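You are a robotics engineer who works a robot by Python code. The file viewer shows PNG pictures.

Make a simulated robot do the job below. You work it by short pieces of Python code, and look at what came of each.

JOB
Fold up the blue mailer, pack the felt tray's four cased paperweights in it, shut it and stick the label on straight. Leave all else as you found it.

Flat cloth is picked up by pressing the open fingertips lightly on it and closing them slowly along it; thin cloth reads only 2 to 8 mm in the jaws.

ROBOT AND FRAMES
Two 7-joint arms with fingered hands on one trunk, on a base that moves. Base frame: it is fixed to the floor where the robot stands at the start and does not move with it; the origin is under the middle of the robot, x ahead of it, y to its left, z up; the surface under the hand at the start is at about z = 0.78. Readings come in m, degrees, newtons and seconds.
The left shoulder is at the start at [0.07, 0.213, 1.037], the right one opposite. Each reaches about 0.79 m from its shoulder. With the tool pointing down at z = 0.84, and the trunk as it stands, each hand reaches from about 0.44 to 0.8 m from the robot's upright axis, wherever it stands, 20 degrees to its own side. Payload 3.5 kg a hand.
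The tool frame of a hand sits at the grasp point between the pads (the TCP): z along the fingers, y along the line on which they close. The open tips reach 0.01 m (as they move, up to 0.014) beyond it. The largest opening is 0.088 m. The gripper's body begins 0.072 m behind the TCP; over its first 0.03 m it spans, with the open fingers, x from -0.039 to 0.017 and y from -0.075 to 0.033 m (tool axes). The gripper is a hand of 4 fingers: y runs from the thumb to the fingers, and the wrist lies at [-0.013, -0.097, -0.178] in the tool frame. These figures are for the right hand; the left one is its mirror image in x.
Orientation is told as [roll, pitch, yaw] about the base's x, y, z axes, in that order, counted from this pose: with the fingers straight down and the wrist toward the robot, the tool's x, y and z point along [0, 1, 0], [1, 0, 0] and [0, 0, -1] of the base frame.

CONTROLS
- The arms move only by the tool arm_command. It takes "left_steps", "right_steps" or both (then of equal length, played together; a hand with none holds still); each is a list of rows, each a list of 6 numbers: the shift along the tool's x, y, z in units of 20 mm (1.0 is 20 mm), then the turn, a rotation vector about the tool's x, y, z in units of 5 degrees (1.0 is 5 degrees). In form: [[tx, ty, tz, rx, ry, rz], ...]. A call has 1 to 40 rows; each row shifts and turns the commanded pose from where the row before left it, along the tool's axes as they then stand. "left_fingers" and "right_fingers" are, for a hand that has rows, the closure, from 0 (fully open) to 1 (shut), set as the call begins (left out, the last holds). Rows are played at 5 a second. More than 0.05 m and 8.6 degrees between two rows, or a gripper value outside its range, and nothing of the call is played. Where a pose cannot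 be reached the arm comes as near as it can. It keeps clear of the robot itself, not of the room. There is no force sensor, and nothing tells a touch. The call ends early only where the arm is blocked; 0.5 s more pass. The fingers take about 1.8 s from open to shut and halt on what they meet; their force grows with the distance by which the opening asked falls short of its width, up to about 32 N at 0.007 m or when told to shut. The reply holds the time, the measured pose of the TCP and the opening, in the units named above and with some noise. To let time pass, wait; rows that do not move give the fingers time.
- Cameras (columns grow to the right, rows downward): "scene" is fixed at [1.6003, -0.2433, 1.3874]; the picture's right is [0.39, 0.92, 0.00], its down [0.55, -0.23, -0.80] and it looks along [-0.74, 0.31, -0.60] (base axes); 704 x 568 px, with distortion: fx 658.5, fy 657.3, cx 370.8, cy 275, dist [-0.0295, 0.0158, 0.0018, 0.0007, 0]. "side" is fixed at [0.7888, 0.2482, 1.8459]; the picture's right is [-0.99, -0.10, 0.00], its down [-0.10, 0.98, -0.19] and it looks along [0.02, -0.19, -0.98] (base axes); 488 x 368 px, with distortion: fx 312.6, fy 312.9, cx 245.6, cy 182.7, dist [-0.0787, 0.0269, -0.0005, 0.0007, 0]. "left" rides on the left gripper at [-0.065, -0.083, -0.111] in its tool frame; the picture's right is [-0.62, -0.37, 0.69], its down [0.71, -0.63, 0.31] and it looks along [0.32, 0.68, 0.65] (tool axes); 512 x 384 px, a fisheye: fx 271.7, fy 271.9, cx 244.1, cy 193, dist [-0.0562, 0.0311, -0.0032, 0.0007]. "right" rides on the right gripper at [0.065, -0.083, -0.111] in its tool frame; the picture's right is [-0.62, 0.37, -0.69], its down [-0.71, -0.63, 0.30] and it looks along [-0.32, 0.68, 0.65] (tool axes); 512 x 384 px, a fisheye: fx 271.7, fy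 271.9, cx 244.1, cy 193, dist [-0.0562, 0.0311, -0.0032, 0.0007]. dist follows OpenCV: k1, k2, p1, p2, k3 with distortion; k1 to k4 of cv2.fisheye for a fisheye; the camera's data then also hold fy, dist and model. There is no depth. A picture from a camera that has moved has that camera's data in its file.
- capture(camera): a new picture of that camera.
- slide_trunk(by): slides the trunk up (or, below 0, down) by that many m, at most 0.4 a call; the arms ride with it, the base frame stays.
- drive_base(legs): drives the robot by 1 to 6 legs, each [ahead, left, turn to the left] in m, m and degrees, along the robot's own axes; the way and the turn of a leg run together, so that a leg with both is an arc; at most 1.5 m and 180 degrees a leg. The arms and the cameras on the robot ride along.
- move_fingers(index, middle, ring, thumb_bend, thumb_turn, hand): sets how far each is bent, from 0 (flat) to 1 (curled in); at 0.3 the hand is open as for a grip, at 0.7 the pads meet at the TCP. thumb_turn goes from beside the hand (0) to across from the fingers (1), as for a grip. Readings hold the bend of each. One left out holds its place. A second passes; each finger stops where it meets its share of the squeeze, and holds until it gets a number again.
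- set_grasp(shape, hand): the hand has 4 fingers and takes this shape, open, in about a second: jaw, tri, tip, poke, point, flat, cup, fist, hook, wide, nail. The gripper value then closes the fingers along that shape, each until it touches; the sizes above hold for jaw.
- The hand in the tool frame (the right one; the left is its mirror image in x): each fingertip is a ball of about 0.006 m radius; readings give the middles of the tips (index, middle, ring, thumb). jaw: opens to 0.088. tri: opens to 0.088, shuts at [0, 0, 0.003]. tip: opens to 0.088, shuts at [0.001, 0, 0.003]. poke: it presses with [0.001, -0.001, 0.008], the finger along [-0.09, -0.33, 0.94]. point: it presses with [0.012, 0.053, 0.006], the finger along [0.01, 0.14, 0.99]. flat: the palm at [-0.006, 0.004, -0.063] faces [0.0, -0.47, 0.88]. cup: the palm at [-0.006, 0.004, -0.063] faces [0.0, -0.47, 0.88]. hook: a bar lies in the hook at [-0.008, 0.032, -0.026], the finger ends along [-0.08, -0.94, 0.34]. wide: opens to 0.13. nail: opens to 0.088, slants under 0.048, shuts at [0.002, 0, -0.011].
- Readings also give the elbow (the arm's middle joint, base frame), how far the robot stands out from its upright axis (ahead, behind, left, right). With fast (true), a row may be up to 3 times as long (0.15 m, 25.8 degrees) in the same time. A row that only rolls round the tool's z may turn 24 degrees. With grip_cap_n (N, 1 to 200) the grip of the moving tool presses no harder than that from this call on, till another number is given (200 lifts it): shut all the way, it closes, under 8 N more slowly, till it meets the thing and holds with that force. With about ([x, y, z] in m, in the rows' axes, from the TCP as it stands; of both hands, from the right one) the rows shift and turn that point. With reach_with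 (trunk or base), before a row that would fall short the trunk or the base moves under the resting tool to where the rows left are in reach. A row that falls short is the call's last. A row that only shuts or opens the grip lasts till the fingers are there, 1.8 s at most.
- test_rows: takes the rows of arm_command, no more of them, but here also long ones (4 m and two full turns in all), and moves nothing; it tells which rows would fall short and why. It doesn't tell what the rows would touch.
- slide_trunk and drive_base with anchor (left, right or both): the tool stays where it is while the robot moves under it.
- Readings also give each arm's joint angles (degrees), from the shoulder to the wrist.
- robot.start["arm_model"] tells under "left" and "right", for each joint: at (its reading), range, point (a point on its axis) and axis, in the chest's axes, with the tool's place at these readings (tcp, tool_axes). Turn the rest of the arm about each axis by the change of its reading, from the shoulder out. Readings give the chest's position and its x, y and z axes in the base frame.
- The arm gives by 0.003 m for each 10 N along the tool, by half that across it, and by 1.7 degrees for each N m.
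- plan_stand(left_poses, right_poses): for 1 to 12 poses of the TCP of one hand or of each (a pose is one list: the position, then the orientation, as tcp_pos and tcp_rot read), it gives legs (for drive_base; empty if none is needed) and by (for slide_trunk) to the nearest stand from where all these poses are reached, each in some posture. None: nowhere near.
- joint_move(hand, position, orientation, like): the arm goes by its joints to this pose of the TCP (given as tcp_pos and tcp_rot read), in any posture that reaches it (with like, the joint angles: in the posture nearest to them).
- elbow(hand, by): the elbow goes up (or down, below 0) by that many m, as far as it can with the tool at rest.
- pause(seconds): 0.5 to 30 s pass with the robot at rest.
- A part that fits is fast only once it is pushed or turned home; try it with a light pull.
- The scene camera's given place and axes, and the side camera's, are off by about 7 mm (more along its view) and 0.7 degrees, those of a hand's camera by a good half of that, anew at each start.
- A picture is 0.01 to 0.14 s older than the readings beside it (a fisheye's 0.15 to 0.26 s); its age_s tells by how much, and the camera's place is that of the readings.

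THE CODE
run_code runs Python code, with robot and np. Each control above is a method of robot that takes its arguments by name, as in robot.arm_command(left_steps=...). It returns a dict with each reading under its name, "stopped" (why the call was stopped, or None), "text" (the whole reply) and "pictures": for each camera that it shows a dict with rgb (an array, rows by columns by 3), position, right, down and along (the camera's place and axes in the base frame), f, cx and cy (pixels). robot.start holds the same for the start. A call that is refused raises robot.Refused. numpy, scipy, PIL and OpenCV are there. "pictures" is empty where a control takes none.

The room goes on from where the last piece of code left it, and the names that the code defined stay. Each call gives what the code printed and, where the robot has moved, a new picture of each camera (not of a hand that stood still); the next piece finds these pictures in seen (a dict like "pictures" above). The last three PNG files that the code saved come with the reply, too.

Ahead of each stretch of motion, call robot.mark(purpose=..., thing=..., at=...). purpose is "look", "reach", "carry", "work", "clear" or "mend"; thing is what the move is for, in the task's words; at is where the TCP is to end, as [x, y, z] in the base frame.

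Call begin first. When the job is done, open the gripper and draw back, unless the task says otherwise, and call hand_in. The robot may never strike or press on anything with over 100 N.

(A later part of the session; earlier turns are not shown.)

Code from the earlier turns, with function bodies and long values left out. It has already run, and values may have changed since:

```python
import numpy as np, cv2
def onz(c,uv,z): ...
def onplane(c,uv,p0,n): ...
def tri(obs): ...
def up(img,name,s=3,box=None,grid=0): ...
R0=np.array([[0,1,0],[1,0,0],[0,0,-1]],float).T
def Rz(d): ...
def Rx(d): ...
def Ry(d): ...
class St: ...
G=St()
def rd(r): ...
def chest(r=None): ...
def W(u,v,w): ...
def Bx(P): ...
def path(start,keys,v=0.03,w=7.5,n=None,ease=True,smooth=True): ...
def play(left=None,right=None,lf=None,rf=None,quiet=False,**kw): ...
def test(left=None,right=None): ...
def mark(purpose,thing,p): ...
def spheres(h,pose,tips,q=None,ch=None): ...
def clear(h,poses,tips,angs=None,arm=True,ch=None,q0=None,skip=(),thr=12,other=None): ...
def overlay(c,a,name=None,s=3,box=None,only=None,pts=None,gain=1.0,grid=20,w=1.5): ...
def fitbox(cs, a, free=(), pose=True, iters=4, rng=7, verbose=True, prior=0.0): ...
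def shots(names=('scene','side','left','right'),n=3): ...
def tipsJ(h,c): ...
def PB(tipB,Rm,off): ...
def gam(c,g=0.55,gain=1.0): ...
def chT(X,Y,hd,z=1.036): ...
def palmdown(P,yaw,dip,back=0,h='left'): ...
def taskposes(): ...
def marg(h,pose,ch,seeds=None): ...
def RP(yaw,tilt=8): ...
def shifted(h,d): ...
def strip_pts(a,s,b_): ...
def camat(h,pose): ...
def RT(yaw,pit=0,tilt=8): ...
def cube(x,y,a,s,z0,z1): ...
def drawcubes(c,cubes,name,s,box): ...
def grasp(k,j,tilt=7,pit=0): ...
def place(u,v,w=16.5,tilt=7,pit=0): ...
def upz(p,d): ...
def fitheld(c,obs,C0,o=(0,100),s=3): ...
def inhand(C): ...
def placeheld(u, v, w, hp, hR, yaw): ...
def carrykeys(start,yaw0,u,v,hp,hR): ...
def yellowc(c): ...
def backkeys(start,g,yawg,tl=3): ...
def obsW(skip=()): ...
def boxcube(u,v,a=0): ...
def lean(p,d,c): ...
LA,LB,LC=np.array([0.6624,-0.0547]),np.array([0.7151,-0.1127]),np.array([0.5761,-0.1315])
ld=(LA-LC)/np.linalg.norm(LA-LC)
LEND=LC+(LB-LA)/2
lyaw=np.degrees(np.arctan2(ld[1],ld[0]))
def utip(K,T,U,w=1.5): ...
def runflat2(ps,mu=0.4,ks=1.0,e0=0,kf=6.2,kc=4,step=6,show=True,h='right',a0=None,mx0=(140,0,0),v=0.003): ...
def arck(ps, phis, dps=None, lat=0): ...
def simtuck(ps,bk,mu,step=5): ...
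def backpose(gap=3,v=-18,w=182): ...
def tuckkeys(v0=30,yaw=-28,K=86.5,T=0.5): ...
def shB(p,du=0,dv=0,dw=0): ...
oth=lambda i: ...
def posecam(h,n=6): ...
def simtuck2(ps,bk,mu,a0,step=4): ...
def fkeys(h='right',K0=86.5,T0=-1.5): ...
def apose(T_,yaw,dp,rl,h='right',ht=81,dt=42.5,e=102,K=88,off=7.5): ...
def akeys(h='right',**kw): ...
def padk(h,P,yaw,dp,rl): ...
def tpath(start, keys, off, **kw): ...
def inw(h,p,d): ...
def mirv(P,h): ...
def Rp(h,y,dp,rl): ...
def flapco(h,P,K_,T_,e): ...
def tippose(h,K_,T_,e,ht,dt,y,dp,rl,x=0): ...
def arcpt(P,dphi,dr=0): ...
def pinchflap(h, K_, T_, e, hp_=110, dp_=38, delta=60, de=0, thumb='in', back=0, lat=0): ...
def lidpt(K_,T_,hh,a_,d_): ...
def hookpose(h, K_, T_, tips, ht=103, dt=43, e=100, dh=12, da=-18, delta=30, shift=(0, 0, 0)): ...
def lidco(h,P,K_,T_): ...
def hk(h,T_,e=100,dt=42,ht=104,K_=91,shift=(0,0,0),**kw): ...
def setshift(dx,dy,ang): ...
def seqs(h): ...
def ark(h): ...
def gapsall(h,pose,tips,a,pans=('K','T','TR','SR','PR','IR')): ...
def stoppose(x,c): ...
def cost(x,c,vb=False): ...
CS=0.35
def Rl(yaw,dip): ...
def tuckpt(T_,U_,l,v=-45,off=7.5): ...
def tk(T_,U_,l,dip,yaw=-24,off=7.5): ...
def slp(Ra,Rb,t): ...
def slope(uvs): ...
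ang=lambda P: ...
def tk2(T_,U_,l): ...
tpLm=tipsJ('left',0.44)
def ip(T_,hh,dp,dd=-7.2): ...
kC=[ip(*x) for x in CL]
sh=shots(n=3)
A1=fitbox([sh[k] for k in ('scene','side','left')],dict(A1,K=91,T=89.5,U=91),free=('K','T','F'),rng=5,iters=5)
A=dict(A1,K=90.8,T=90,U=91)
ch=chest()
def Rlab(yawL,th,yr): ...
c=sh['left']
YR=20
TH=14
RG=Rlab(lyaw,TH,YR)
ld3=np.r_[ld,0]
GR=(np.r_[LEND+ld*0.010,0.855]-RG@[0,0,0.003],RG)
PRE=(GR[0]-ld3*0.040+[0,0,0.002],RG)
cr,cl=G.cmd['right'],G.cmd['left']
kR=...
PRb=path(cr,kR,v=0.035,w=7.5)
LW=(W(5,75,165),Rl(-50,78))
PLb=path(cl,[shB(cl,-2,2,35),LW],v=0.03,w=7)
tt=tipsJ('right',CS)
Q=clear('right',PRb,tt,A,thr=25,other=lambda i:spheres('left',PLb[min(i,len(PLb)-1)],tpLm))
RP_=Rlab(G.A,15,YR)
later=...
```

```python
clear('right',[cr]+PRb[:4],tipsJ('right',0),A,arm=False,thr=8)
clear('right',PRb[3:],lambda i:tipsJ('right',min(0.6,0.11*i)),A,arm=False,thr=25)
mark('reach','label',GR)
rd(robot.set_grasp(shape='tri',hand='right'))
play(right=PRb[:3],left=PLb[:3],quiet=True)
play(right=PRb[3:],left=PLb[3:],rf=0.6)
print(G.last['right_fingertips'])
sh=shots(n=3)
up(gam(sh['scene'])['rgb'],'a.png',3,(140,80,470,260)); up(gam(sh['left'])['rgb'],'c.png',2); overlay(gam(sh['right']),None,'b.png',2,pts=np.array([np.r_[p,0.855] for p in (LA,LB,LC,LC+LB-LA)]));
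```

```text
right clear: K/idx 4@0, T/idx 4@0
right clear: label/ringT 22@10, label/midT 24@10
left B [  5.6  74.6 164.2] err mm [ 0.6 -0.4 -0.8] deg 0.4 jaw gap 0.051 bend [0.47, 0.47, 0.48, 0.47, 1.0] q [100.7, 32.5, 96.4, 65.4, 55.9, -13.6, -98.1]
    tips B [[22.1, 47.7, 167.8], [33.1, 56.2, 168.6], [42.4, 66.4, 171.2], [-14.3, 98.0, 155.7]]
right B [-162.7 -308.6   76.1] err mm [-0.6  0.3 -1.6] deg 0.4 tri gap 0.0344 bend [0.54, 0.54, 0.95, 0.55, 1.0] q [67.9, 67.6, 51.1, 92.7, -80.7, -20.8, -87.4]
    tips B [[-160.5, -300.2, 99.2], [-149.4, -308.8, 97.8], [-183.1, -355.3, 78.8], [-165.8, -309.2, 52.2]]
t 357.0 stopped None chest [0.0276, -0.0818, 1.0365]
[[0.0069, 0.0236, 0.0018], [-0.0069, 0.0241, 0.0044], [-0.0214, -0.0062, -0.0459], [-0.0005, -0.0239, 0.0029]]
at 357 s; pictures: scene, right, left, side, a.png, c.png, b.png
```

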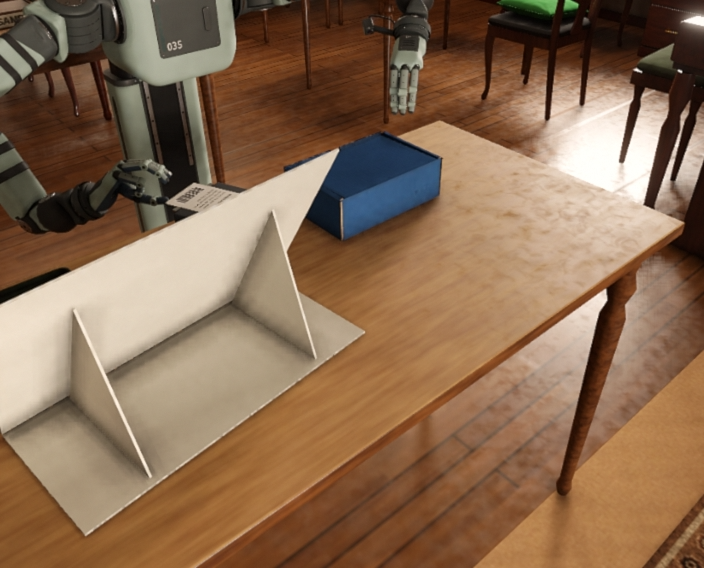

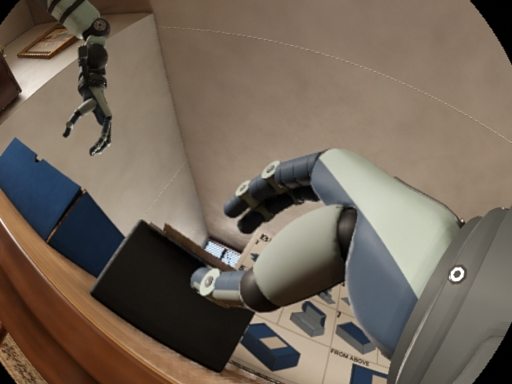

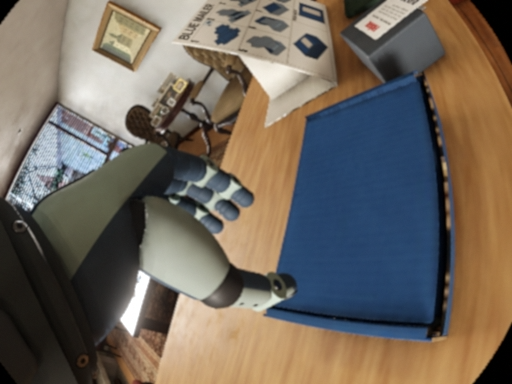

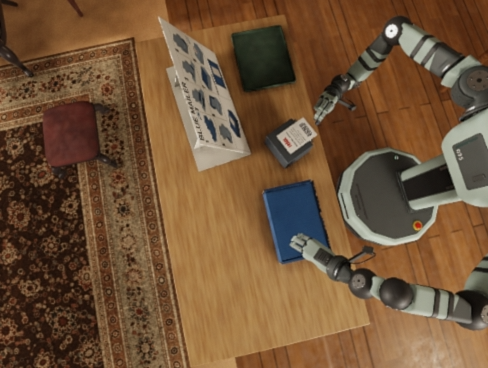

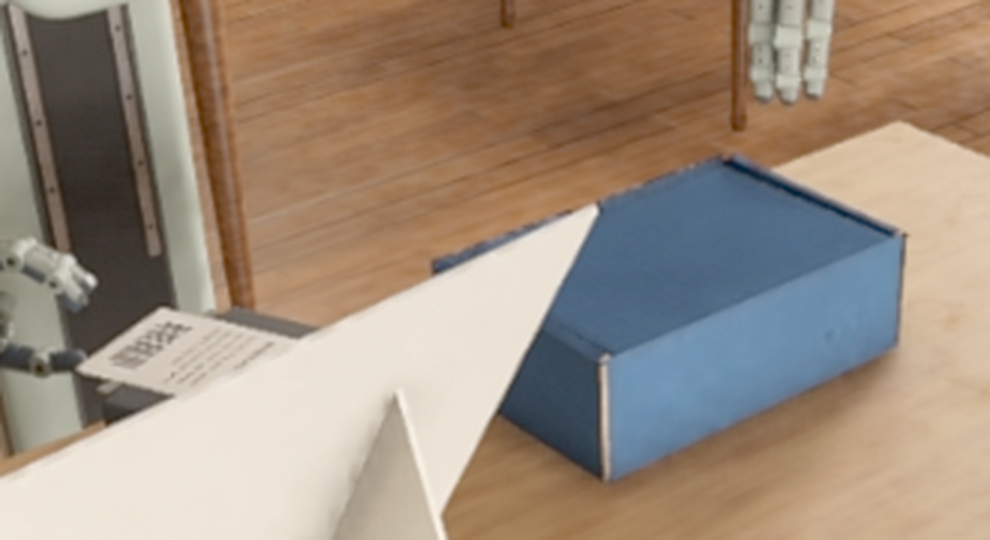

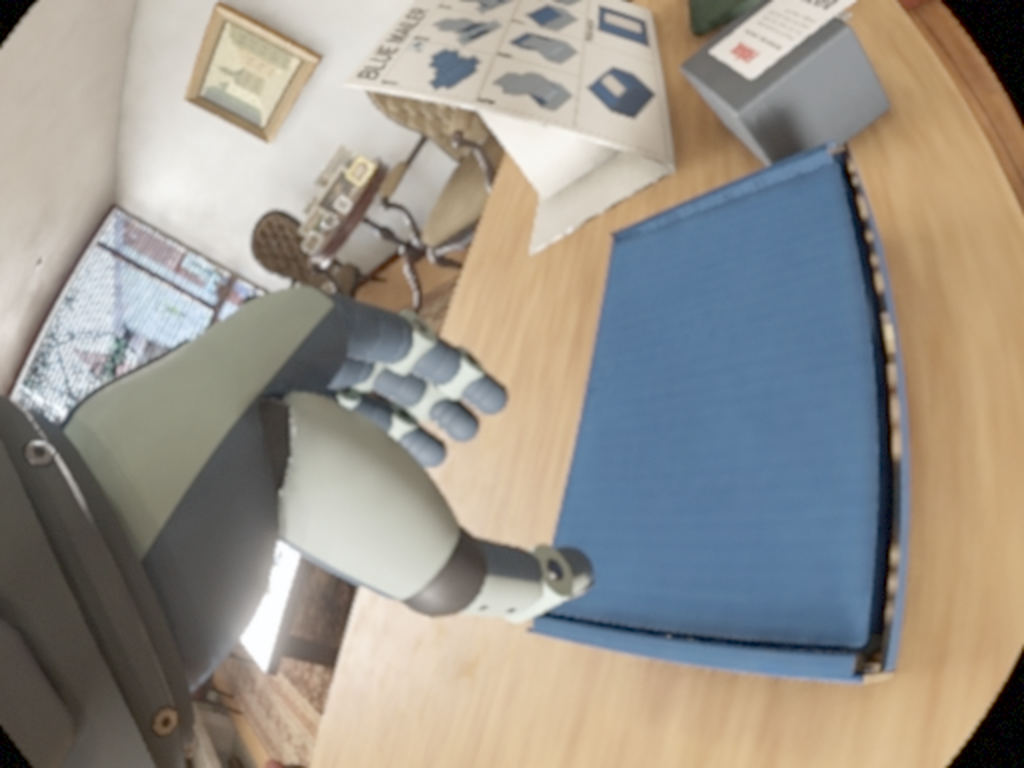

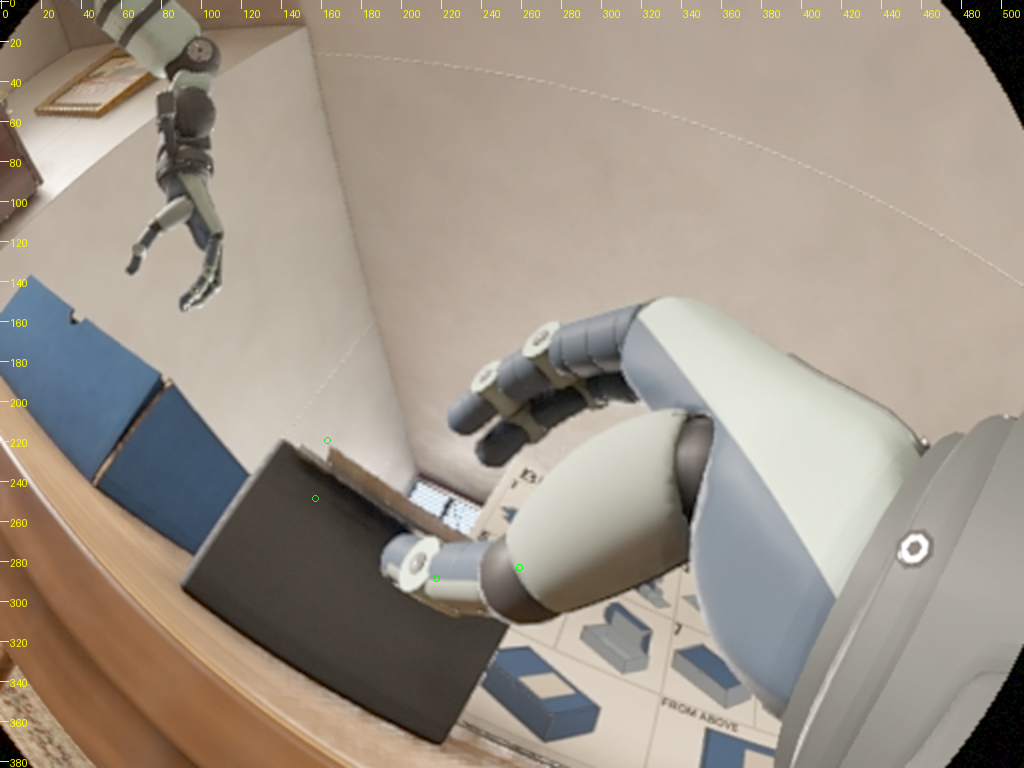

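```python
sh=shots(n=5)
overlay(gam(sh['right']),None,'a.png',8,(130,205,250,290),grid=10)
overlay(gam(sh['side']),None,'b.png',12,(260,110,325,170),grid=5)
overlay(gam(sh['scene']),None,'c.png',9,(150,170,250,230),grid=10);
```

```text
at 357 s; pictures: a.png, b.png, c.png
```

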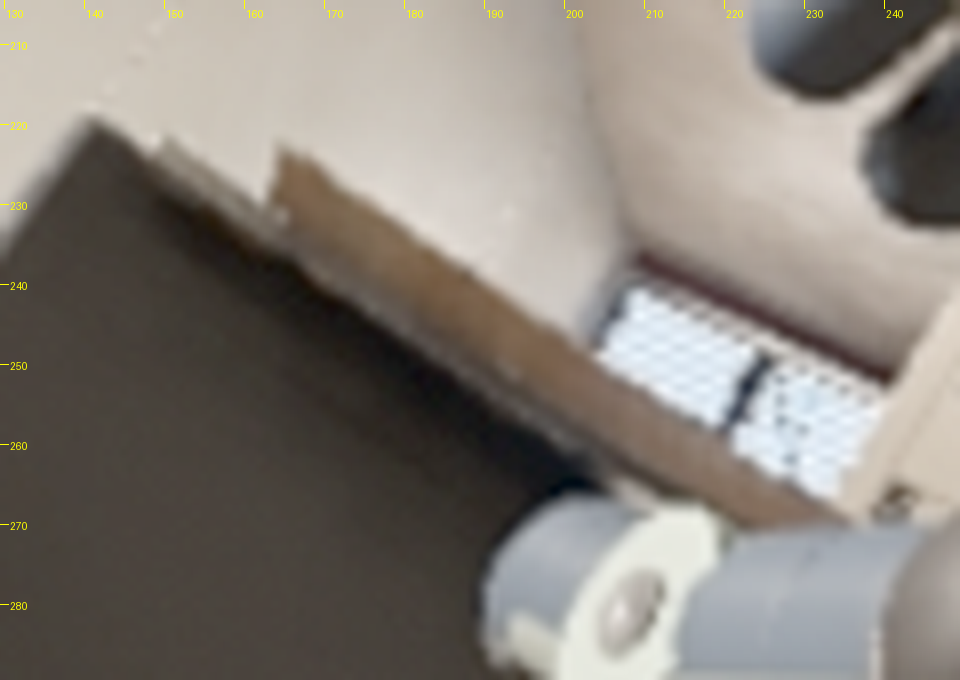

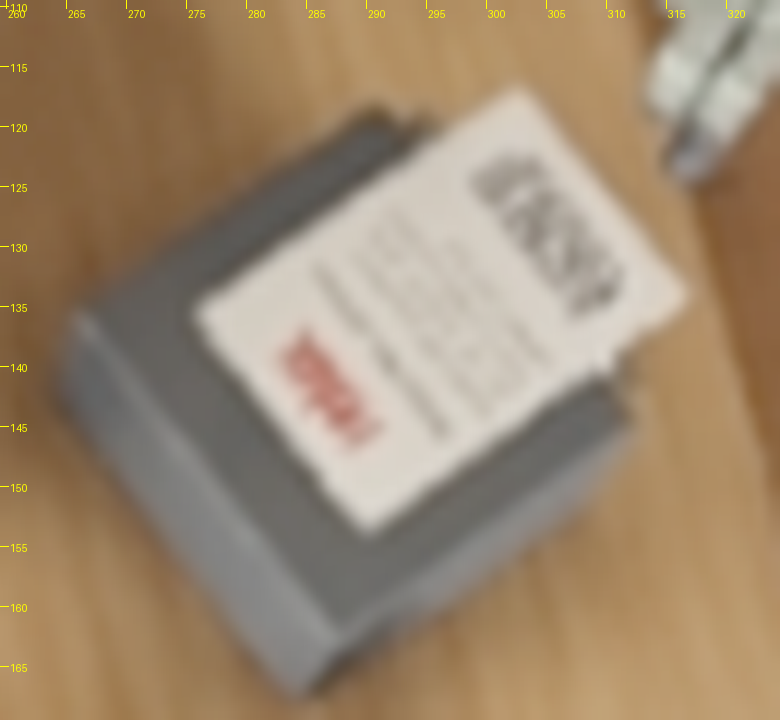

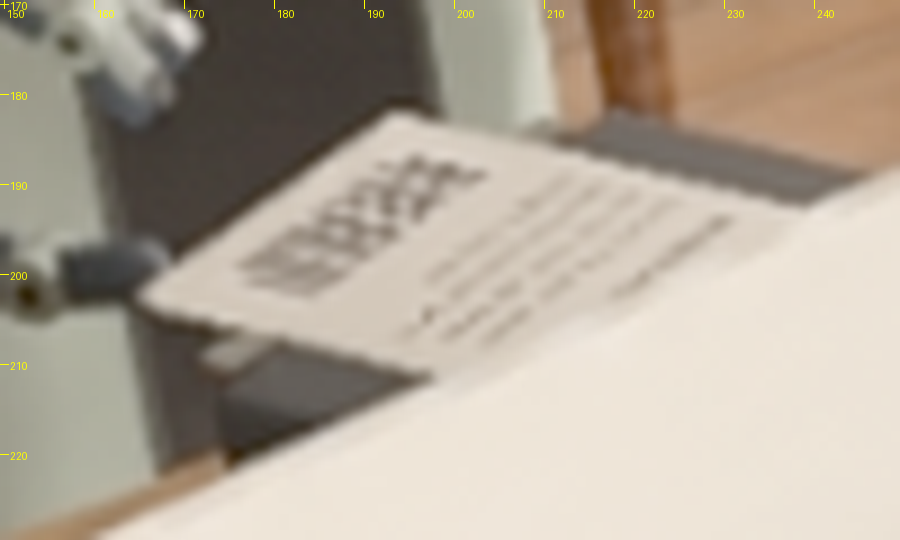

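```python
S_,D_,R_=sh['scene'],sh['side'],sh['right']
C1,e=tri([(S_,(193.3,181.4)),(D_,(317.2,133.9)),(R_,(164.5,222.3))]); print('near-left',np.round(C1,4),e)
C2,e=tri([(S_,(163.5,202.5)),(D_,(302.7,116.2))]); print('near-right',np.round(C2,4),e)
C1b,e=tri([(S_,(193.3,181.4)),(D_,(317.2,133.9))]); print('near-left fixed cams',np.round(C1b,4),e)
zz=C1[2]; F1,F2=onz(D_,[(290.2,154.4),(275.2,135.4)],zz); print(np.round(F1,4),np.round(F2,4))
B1,e=tri([(S_,(208.8,182.8)),(R_,(149.7,222))]); print('bar left',np.round(B1,4),e,'from edge',(B1-C1)@ld3)
B2,e=tri([(S_,(171.8,209)),(D_,(294.5,118.5))]); print('bar right',np.round(B2,4),e,(B2-C2)@ld3)
print('edge seen by right cam',np.round(onplane(R_,[(164.5,222.3),(185,237),(204,249),(235,268)],C1,ld3),4))
ax=(F1+F2)/2-(C1+C2)/2; print('len',np.linalg.norm(ax),'wid',np.linalg.norm(C1-C2),'yaw',np.degrees(np.arctan2(ax[1],ax[0])),np.degrees(np.arctan2(*(C1-C2)[1::-1]))-90,'end',(C1+C2)/2, 'old',LEND)
p=posecam('right'); print(np.round((p[0]-G.cmd['right'][0])*1000,1))
```

```text
near-left [ 0.5757 -0.1332  0.8556] [1.1, 0.4, 2.8]
near-right [ 0.6284 -0.1905  0.857 ] [0.6, 0.3]
near-left fixed cams [ 0.5758 -0.1327  0.8574] [0.7, 0.3]
[ 0.6602 -0.0534  0.8556] [ 0.715  -0.1135  0.8556]
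bar left [ 0.5871 -0.1081  0.8542] [0.3, 0.6] from edge 0.025198525439575084
bar right [ 0.655  -0.1806  0.8565] [0.2, 0.1] 0.026512726690541423
edge seen by right cam [[ 0.5763 -0.1338  0.8538]
 [ 0.5873 -0.1462  0.8536]
 [ 0.5971 -0.1572  0.8541]
 [ 0.6133 -0.1753  0.8546]]
len 0.11599210551127337 wid 0.07788269637592993 yaw 42.49005294190037 42.56620216612646 end [ 0.60205254 -0.16182754  0.85627041] old [ 0.60245 -0.1605 ]
[-0.1 -0.  -1.9]
at 357 s; pictures: none, as the robot has not moved
```

```python
lyaw=42.4; ld3=Rz(lyaw)[:,0]; LE=np.array([0.6022,-0.1615,0.8552])
RG=Rlab(lyaw,TH,YR); GR=(LE+ld3*0.0105-RG@[0,0,0.003],RG)
mark('reach','label',GR)
play(right=path(G.cmd['right'],[GR],v=0.014),quiet=True)
mark('carry','label',W(-46,-20,105))
play(right=[GR]*4,rf=1.0,grip_cap_n=12)
print(G.last['right_fingertips'])
sh=shots(('scene','side','right'),n=3)
overlay(gam(sh['right']),None,'a.png',4,(110,140,350,340)); overlay(gam(sh['side']),None,'b.png',8,(255,100,335,175)); overlay(gam(sh['scene']),None,'c.png',7,(130,150,260,235));
```

```text
left B [  5.5  75.  164.2] err mm [ 0.5 -0.  -0.8] deg 0.4 jaw gap 0.051 bend [0.47, 0.47, 0.48, 0.47, 1.0] q [100.6, 32.6, 96.4, 65.5, 55.8, -13.5, -98.1]
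    tips B [[22.0, 48.0, 167.8], [33.0, 56.6, 168.6], [42.3, 66.8, 171.2], [-14.4, 98.3, 155.7]]
right B [-124.1 -293.5   75.5] err mm [ 1.   1.1 -0.4] deg 0.6 tri gap 0.0 bend [0.69, 0.7, 0.98, 0.71, 1.0] q [63.1, 62.1, 61.1, 85.3, -76.4, -20.4, -84.7]
    tips B [[-126.0, -284.6, 79.0], [-115.3, -296.4, 79.4], [-147.9, -342.7, 79.2], [-123.6, -292.7, 71.2]]
t 360.5 stopped None chest [0.0277, -0.0824, 1.0379]
[[0.0082, 0.0037, 0.0038], [-0.0077, 0.0055, 0.0035], [-0.0202, -0.0057, -0.0506], [-0.0002, -0.004, 0.0018]]
at 361 s; pictures: scene, right, side, a.png, b.png, c.png
```

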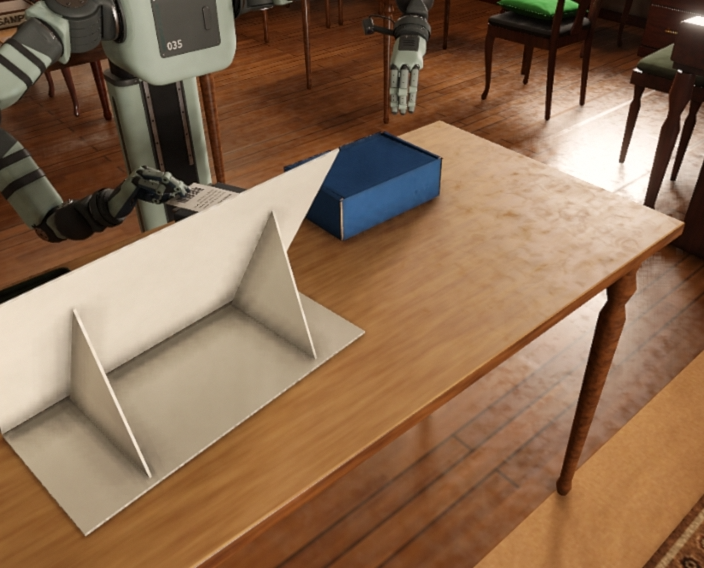

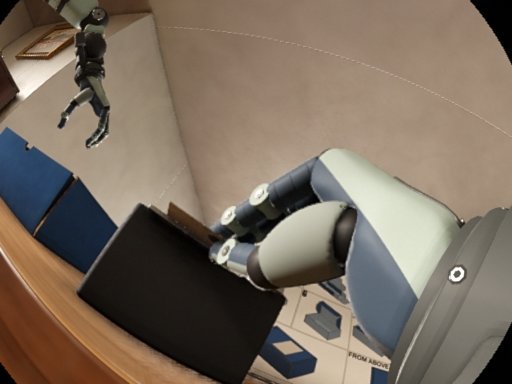

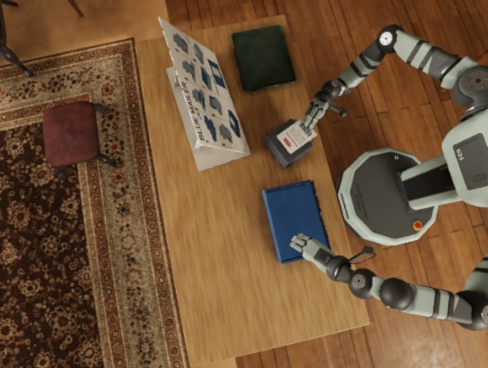

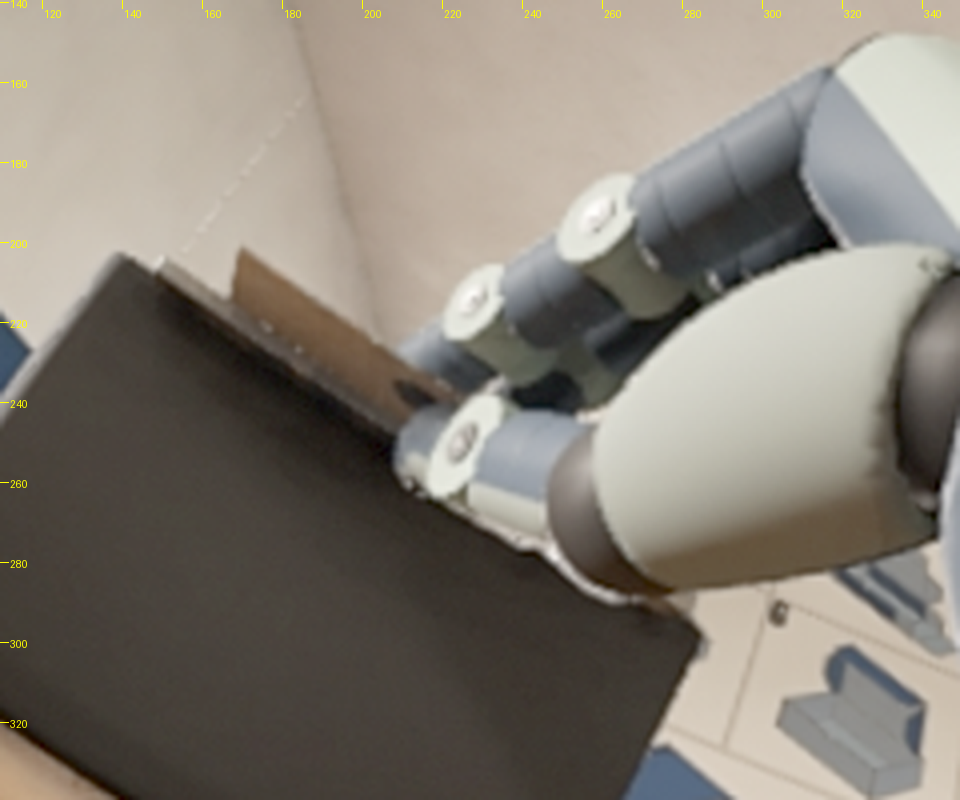

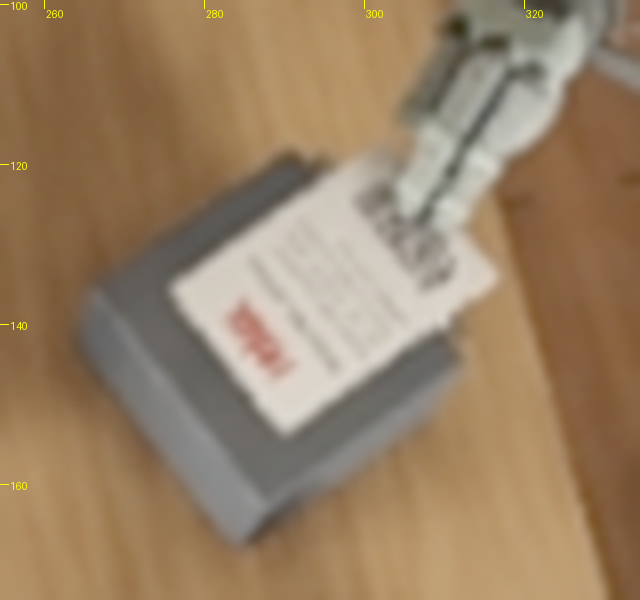

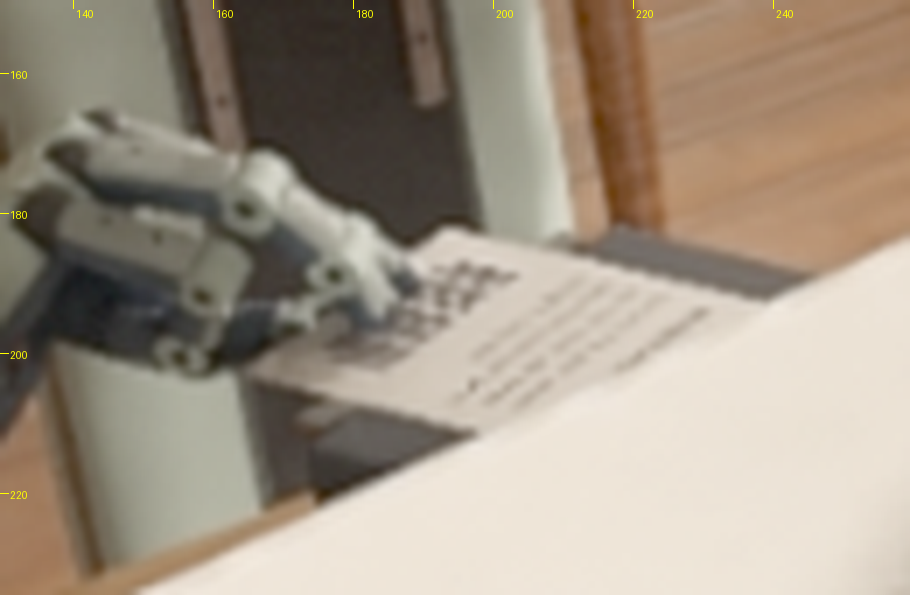

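```python
g0=G.cmd['right']
play(right=[upz(g0,d) for d in (0.004,0.010,0.018,0.028,0.038,0.046)])
print(G.last['right_fingertips'])
sh=shots(('scene','side','right','left'),n=3)
overlay(gam(sh['right']),None,'a.png',3,(60,130,350,384)); overlay(gam(sh['side']),None,'b.png',8,(255,100,335,175)); overlay(gam(sh['scene']),None,'c.png',7,(130,130,260,235));
```

```text
left B [  5.5  74.7 164.3] err mm [ 0.5 -0.3 -0.7] deg 0.4 jaw gap 0.051 bend [0.47, 0.47, 0.48, 0.47, 1.0] q [100.7, 32.5, 96.4, 65.4, 55.9, -13.6, -98.0]
    tips B [[22.0, 47.7, 167.9], [33.0, 56.3, 168.7], [42.3, 66.5, 171.3], [-14.4, 98.0, 155.8]]
right B [-125.3 -293.7  119.9] err mm [-0.2  0.8 -2. ] deg 0.5 tri gap 0.0 bend [0.7, 0.71, 1.0, 0.71, 1.0] q [67.9, 69.5, 65.7, 95.8, -65.9, -20.7, -88.4]
    tips B [[-127.2, -284.8, 123.4], [-117.5, -297.9, 124.1], [-150.5, -345.3, 126.0], [-124.7, -293.0, 115.6]]
t 362.1 stopped None chest [0.0277, -0.0827, 1.0372]
[[0.0082, 0.0037, 0.0038], [-0.0079, 0.0055, 0.0018], [-0.0208, -0.0042, -0.0537], [-0.0002, -0.004, 0.0018]]
at 362 s; pictures: scene, right, side, a.png, b.png, c.png
```

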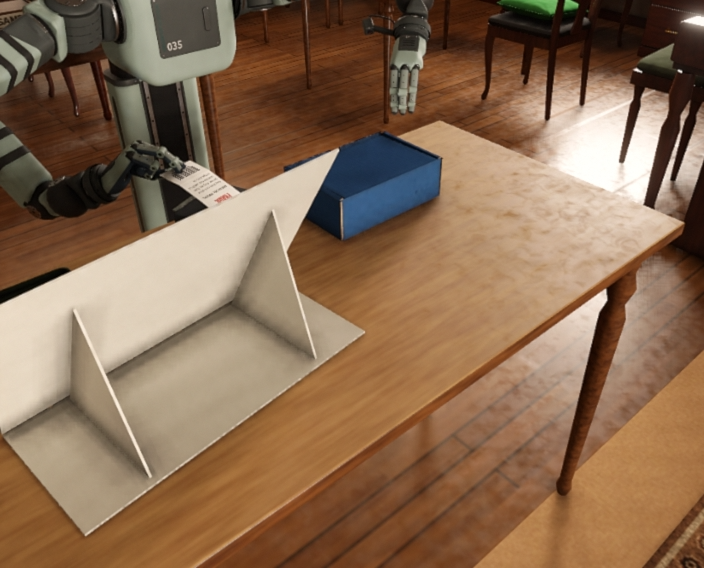

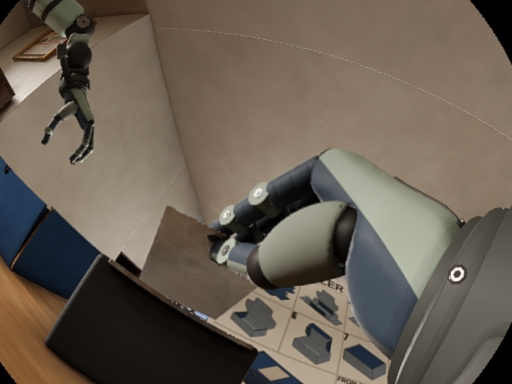

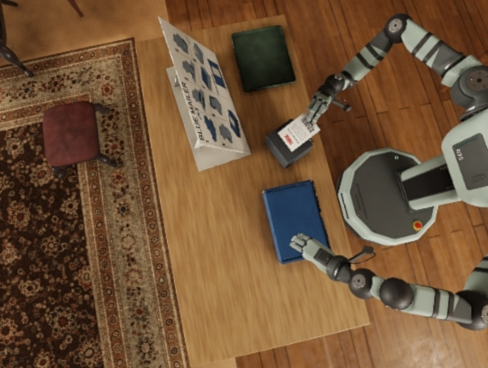

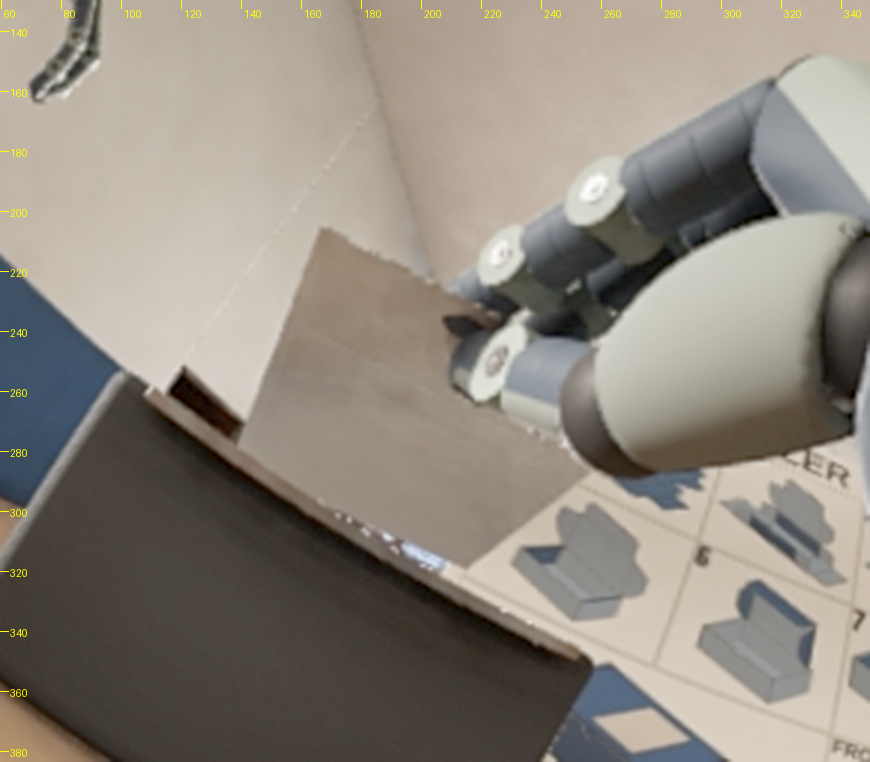

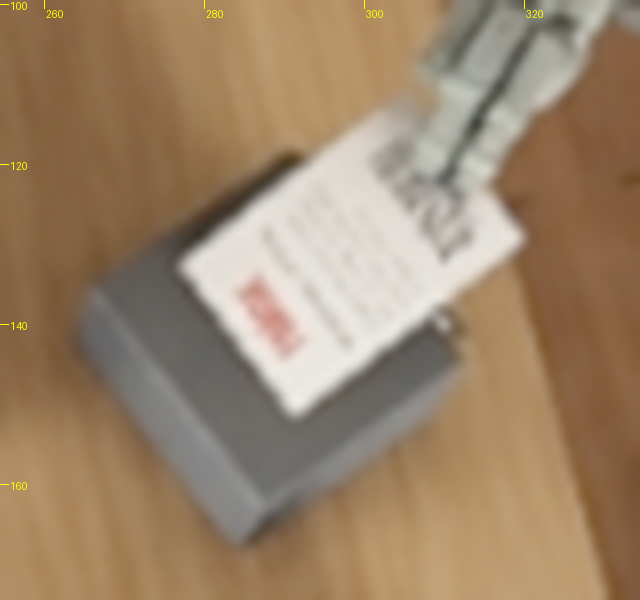

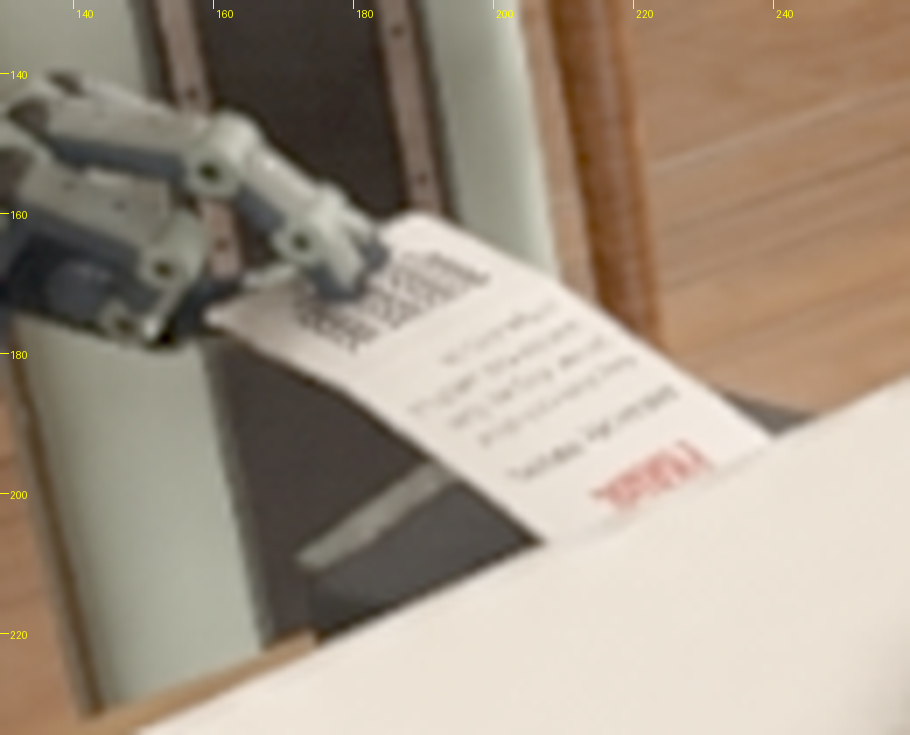

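```python
S_,D_,R_=sh['scene'],sh['side'],sh['right']
pts={'NL':[(S_,(189,159.7)),(D_,(320.4,129)),(R_,(166.8,205.3))],'NR':[(S_,(158.5,174.8)),(D_,(305,111.2))],'FR':[(D_,(276.6,132.8)),(R_,(215.5,319))],'FL':[(D_,(291.2,151.8)),(R_,(138.5,282))]}
p=posecam('right'); Lp={}
Rl0=Rz(lyaw)
for k,o in pts.items():
    X,e=tri(o); Lp[k]=X; print(k,np.round(X,4),e,'rel TCP (along,left,up)',np.round((X-p[0])@Rl0*1000,1))
for nm,uv,ref in [('KL',(208.5,169),'NL'),('KR',(179,185),'NR')]:
    X=onplane(S_,[uv],Lp[ref],Rl0[:,1])[0]; print(nm,np.round((X-p[0])@Rl0*1000,1))
for uv in [(220,177),(230,185),(240,192)]: print(np.round((onplane(S_,[uv],Lp['NL'],Rl0[:,1])[0]-p[0])@Rl0*1000,1))
for uv in [(189,193),(198,200),(207,207)]: print(np.round((onplane(S_,[uv],Lp['NR'],Rl0[:,1])[0]-p[0])@Rl0*1000,1))
overlay(gam(sh['left']),None,'a.png',6,(320,0,450,80),grid=10);
```

```text
NL [ 0.5759 -0.1346  0.8972] [1.1, 0.6, 3.2] rel TCP (along,left,up) [-10.8  39.3  -3.6]
NR [ 0.6294 -0.1883  0.9062] [0.4, 0.2] rel TCP (along,left,up) [ -7.4 -36.5   5.4]
FR [ 0.712  -0.1188  0.867 ] [0.0, 0.1] rel TCP (along,left,up) [100.4 -40.8 -33.7]
FL [ 0.659  -0.0632  0.858 ] [0.5, 2.0] rel TCP (along,left,up) [ 98.8  36.  -42.8]
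KL [ 29.2  39.3 -11.6]
KR [ 29.6 -36.5  -4.1]
[ 50.4  39.3 -21.7]
[ 68.4  39.3 -32.5]
[ 86.8  39.3 -41.3]
[ 46.7 -36.5 -14.3]
[ 62.1 -36.5 -23.1]
[ 77.6 -36.5 -31.8]
at 362 s; pictures: a.png
```

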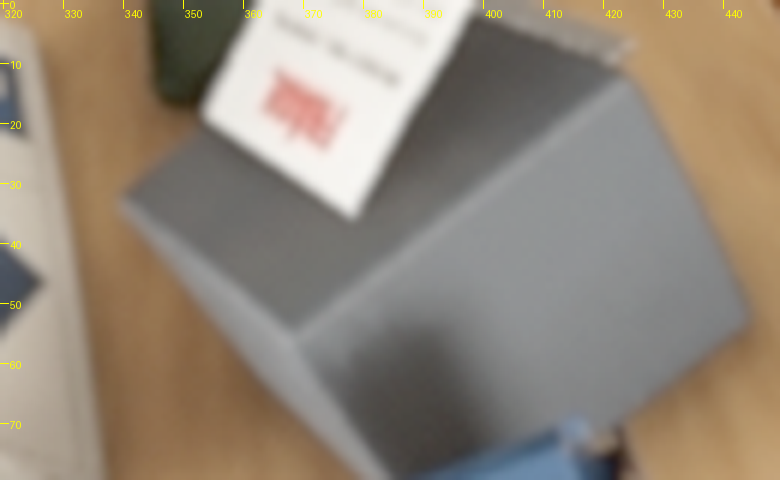

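```python
def labframe(NLp,NRp,pitch_dir):
    y=(NLp-NRp)/np.linalg.norm(NLp-NRp); x=pitch_dir-y*(pitch_dir@y); x/=np.linalg.norm(x); return np.c_[x,y,np.cross(x,y)]
yv=Rl0@np.array([-0.0,76.3,-8.7]); 
RL1=labframe(yv,np.zeros(3),Rl0@np.array([np.cos(np.radians(13)),0,-np.sin(np.radians(13))]))
oL=(Lp['NL']+Lp['NR'])/2
LT=(p[1].T@(oL-p[0]),G.cmd['right'][1].T@RL1)   # label seg-1 frame in the tool
print(np.round(LT[0]*1000,1))
SEG=116/3
def labshape(pitch,f=0.):
    s=[pitch,pitch+18*(1-f),pitch+18*(1-f)+4.5-9*f]; return np.cumsum([[0,0]]+[[SEG*np.cos(np.radians(a)),-SEG*np.sin(np.radians(a))] for a in s],0),s
def labpose(un,wn,pitch,v=-20,yaw=0,roll=0):
    # near edge centre at (un,v,wn)
    Rm=Rz(G.A+yaw)@Ry(pitch)@Rx(roll)@LT[1].T; return PB((un,v,wn),Rm,LT[0])
for pit,f in [(10,0),(12,0.3),(15,0.7),(19,1.1),(23,1.45),(25,1.55)]:
    P_,s_=labshape(pit,f); ps=labpose(57-P_[-1,0],76.5-P_[-1,1],pit); print(pit,f,np.round(s_),np.round(P_[-1],1),'TCP',np.round(Bx(ps[0]),1),round(marg('right',ps,ch)[0]))
    if pit>18: clear('right',[ps],tipsJ('right',1),A,arm=False,thr=14)
P_,s_=labshape(10,0); HOV=labpose(57-P_[-1,0],76.5-P_[-1,1]+16,10)
cr=G.cmd['right']
PCl=path(cr,[(W(-118,-270,146),slp(cr[1],HOV[1],0.15)),(W(-75,-140,152),slp(cr[1],HOV[1],0.62)),HOV],v=0.028,w=5)
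print(len(PCl),[np.round(Bx(q[0])).tolist() for q in PCl])
Q=clear('right',PCl,tipsJ('right',1),A,thr=20,other=spheres('left',G.cmd['left'],tpLm,G.last['left_joint angles'])); test(right=PCl)
```

```text
[ 4.4 -1.3 -8. ]
10 0 [10. 28. 32.] [104.8 -45.6] TCP [-38.7 -21.3 121.5] 17
12 0.3 [12. 25. 26.] [107.6 -41.3] TCP [-41.5 -21.3 116.9] 17
15 0.7 [15. 20. 19.] [110.2 -35.8] TCP [-44.2 -21.3 110.9] 18
19 1.1 [19. 17. 12.] [111.3 -31.9] TCP [-45.4 -21.3 106.4] 18
right clear: F/thb 8@0, F/th 9@0, U/thb 11@0, T/thb 11@0, U/th 11@0, T/th 11@0
23 1.45 [23. 15.  6.] [111.4 -29.3] TCP [-45.6 -21.3 103.2] 18
right clear: F/thb 8@0, F/th 9@0, U/th 10@0, T/th 10@0, U/thb 11@0, T/thb 11@0, T/thT 14@0
25 1.55 [25. 15.  6.] [110.9 -30.2] TCP [-45.2 -21.3 103.8] 18
right clear: F/thb 10@0, F/th 11@0, U/th 12@0, T/th 12@0, U/thb 13@0, T/thb 13@0
12 [[-120.0, -278.0, 142.0], [-114.0, -258.0, 147.0], [-107.0, -236.0, 149.0], [-98.0, -210.0, 151.0], [-89.0, -183.0, 152.0], [-80.0, -155.0, 152.0], [-71.0, -127.0, 152.0], [-62.0, -99.0, 150.0], [-54.0, -73.0, 147.0], [-47.0, -50.0, 143.0], [-42.0, -32.0, 140.0], [-39.0, -21.0, 138.0]]
right clear: free
   q end [  53.   17.   90.   86.  -67.   16. -134.] min margin [100.  40.  57.  36.  17.  99.  38.]
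every row is in reach
right fingertips at the last pose, as now bent (base frame): [[0.597, 0.139, 0.921], [0.606, 0.126, 0.92], [0.57, 0.08, 0.917], [0.599, 0.132, 0.913]]
at 362 s; pictures: scene, side
```

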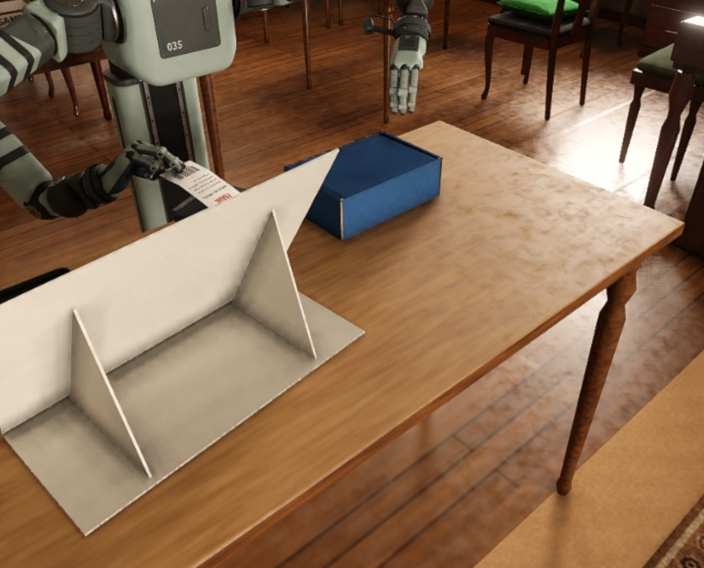

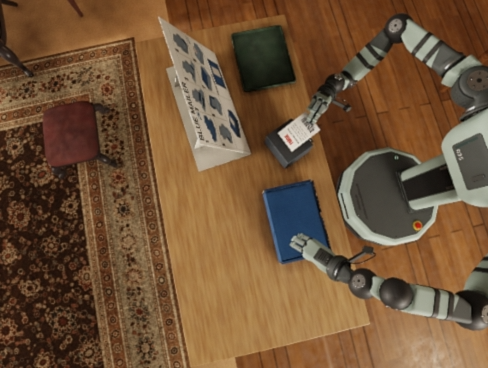

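```python
M1=(W(-108,-240,168),slp(cr[1],HOV[1],0.35))
play(right=path(cr,[(W(-122,-285,148),slp(cr[1],HOV[1],0.1)),M1],v=0.024,w=5,ease=False))
sh=shots(('scene','side','right','left'),n=3)
overlay(gam(sh['right']),None,'a.png',3,(60,130,350,384)); overlay(gam(sh['left']),None,'b.png',4,(280,0,480,150),grid=10); overlay(gam(sh['scene']),None,'c.png',6,(140,100,300,235),grid=10);
```

```text
left B [  5.7  74.8 164.1] err mm [ 0.7 -0.2 -0.9] deg 0.4 jaw gap 0.051 bend [0.47, 0.47, 0.48, 0.47, 1.0] q [100.7, 32.5, 96.4, 65.5, 55.9, -13.5, -98.0]
    tips B [[22.1, 47.8, 167.7], [33.1, 56.4, 168.5], [42.4, 66.6, 171.1], [-14.2, 98.2, 155.6]]
right B [-108.2 -239.9  166.4] err mm [-0.2  0.1 -1.6] deg 0.1 tri gap 0.0 bend [0.7, 0.71, 1.0, 0.71, 1.0] q [73.7, 66.8, 66.2, 110.2, -61.7, -3.0, -102.4]
    tips B [[-109.0, -230.9, 170.2], [-101.1, -245.2, 170.5], [-140.1, -287.8, 170.3], [-107.5, -239.1, 162.1]]
t 363.4 stopped None chest [0.0279, -0.0823, 1.0372]
at 363 s; pictures: scene, right, side, a.png, b.png, c.png
```

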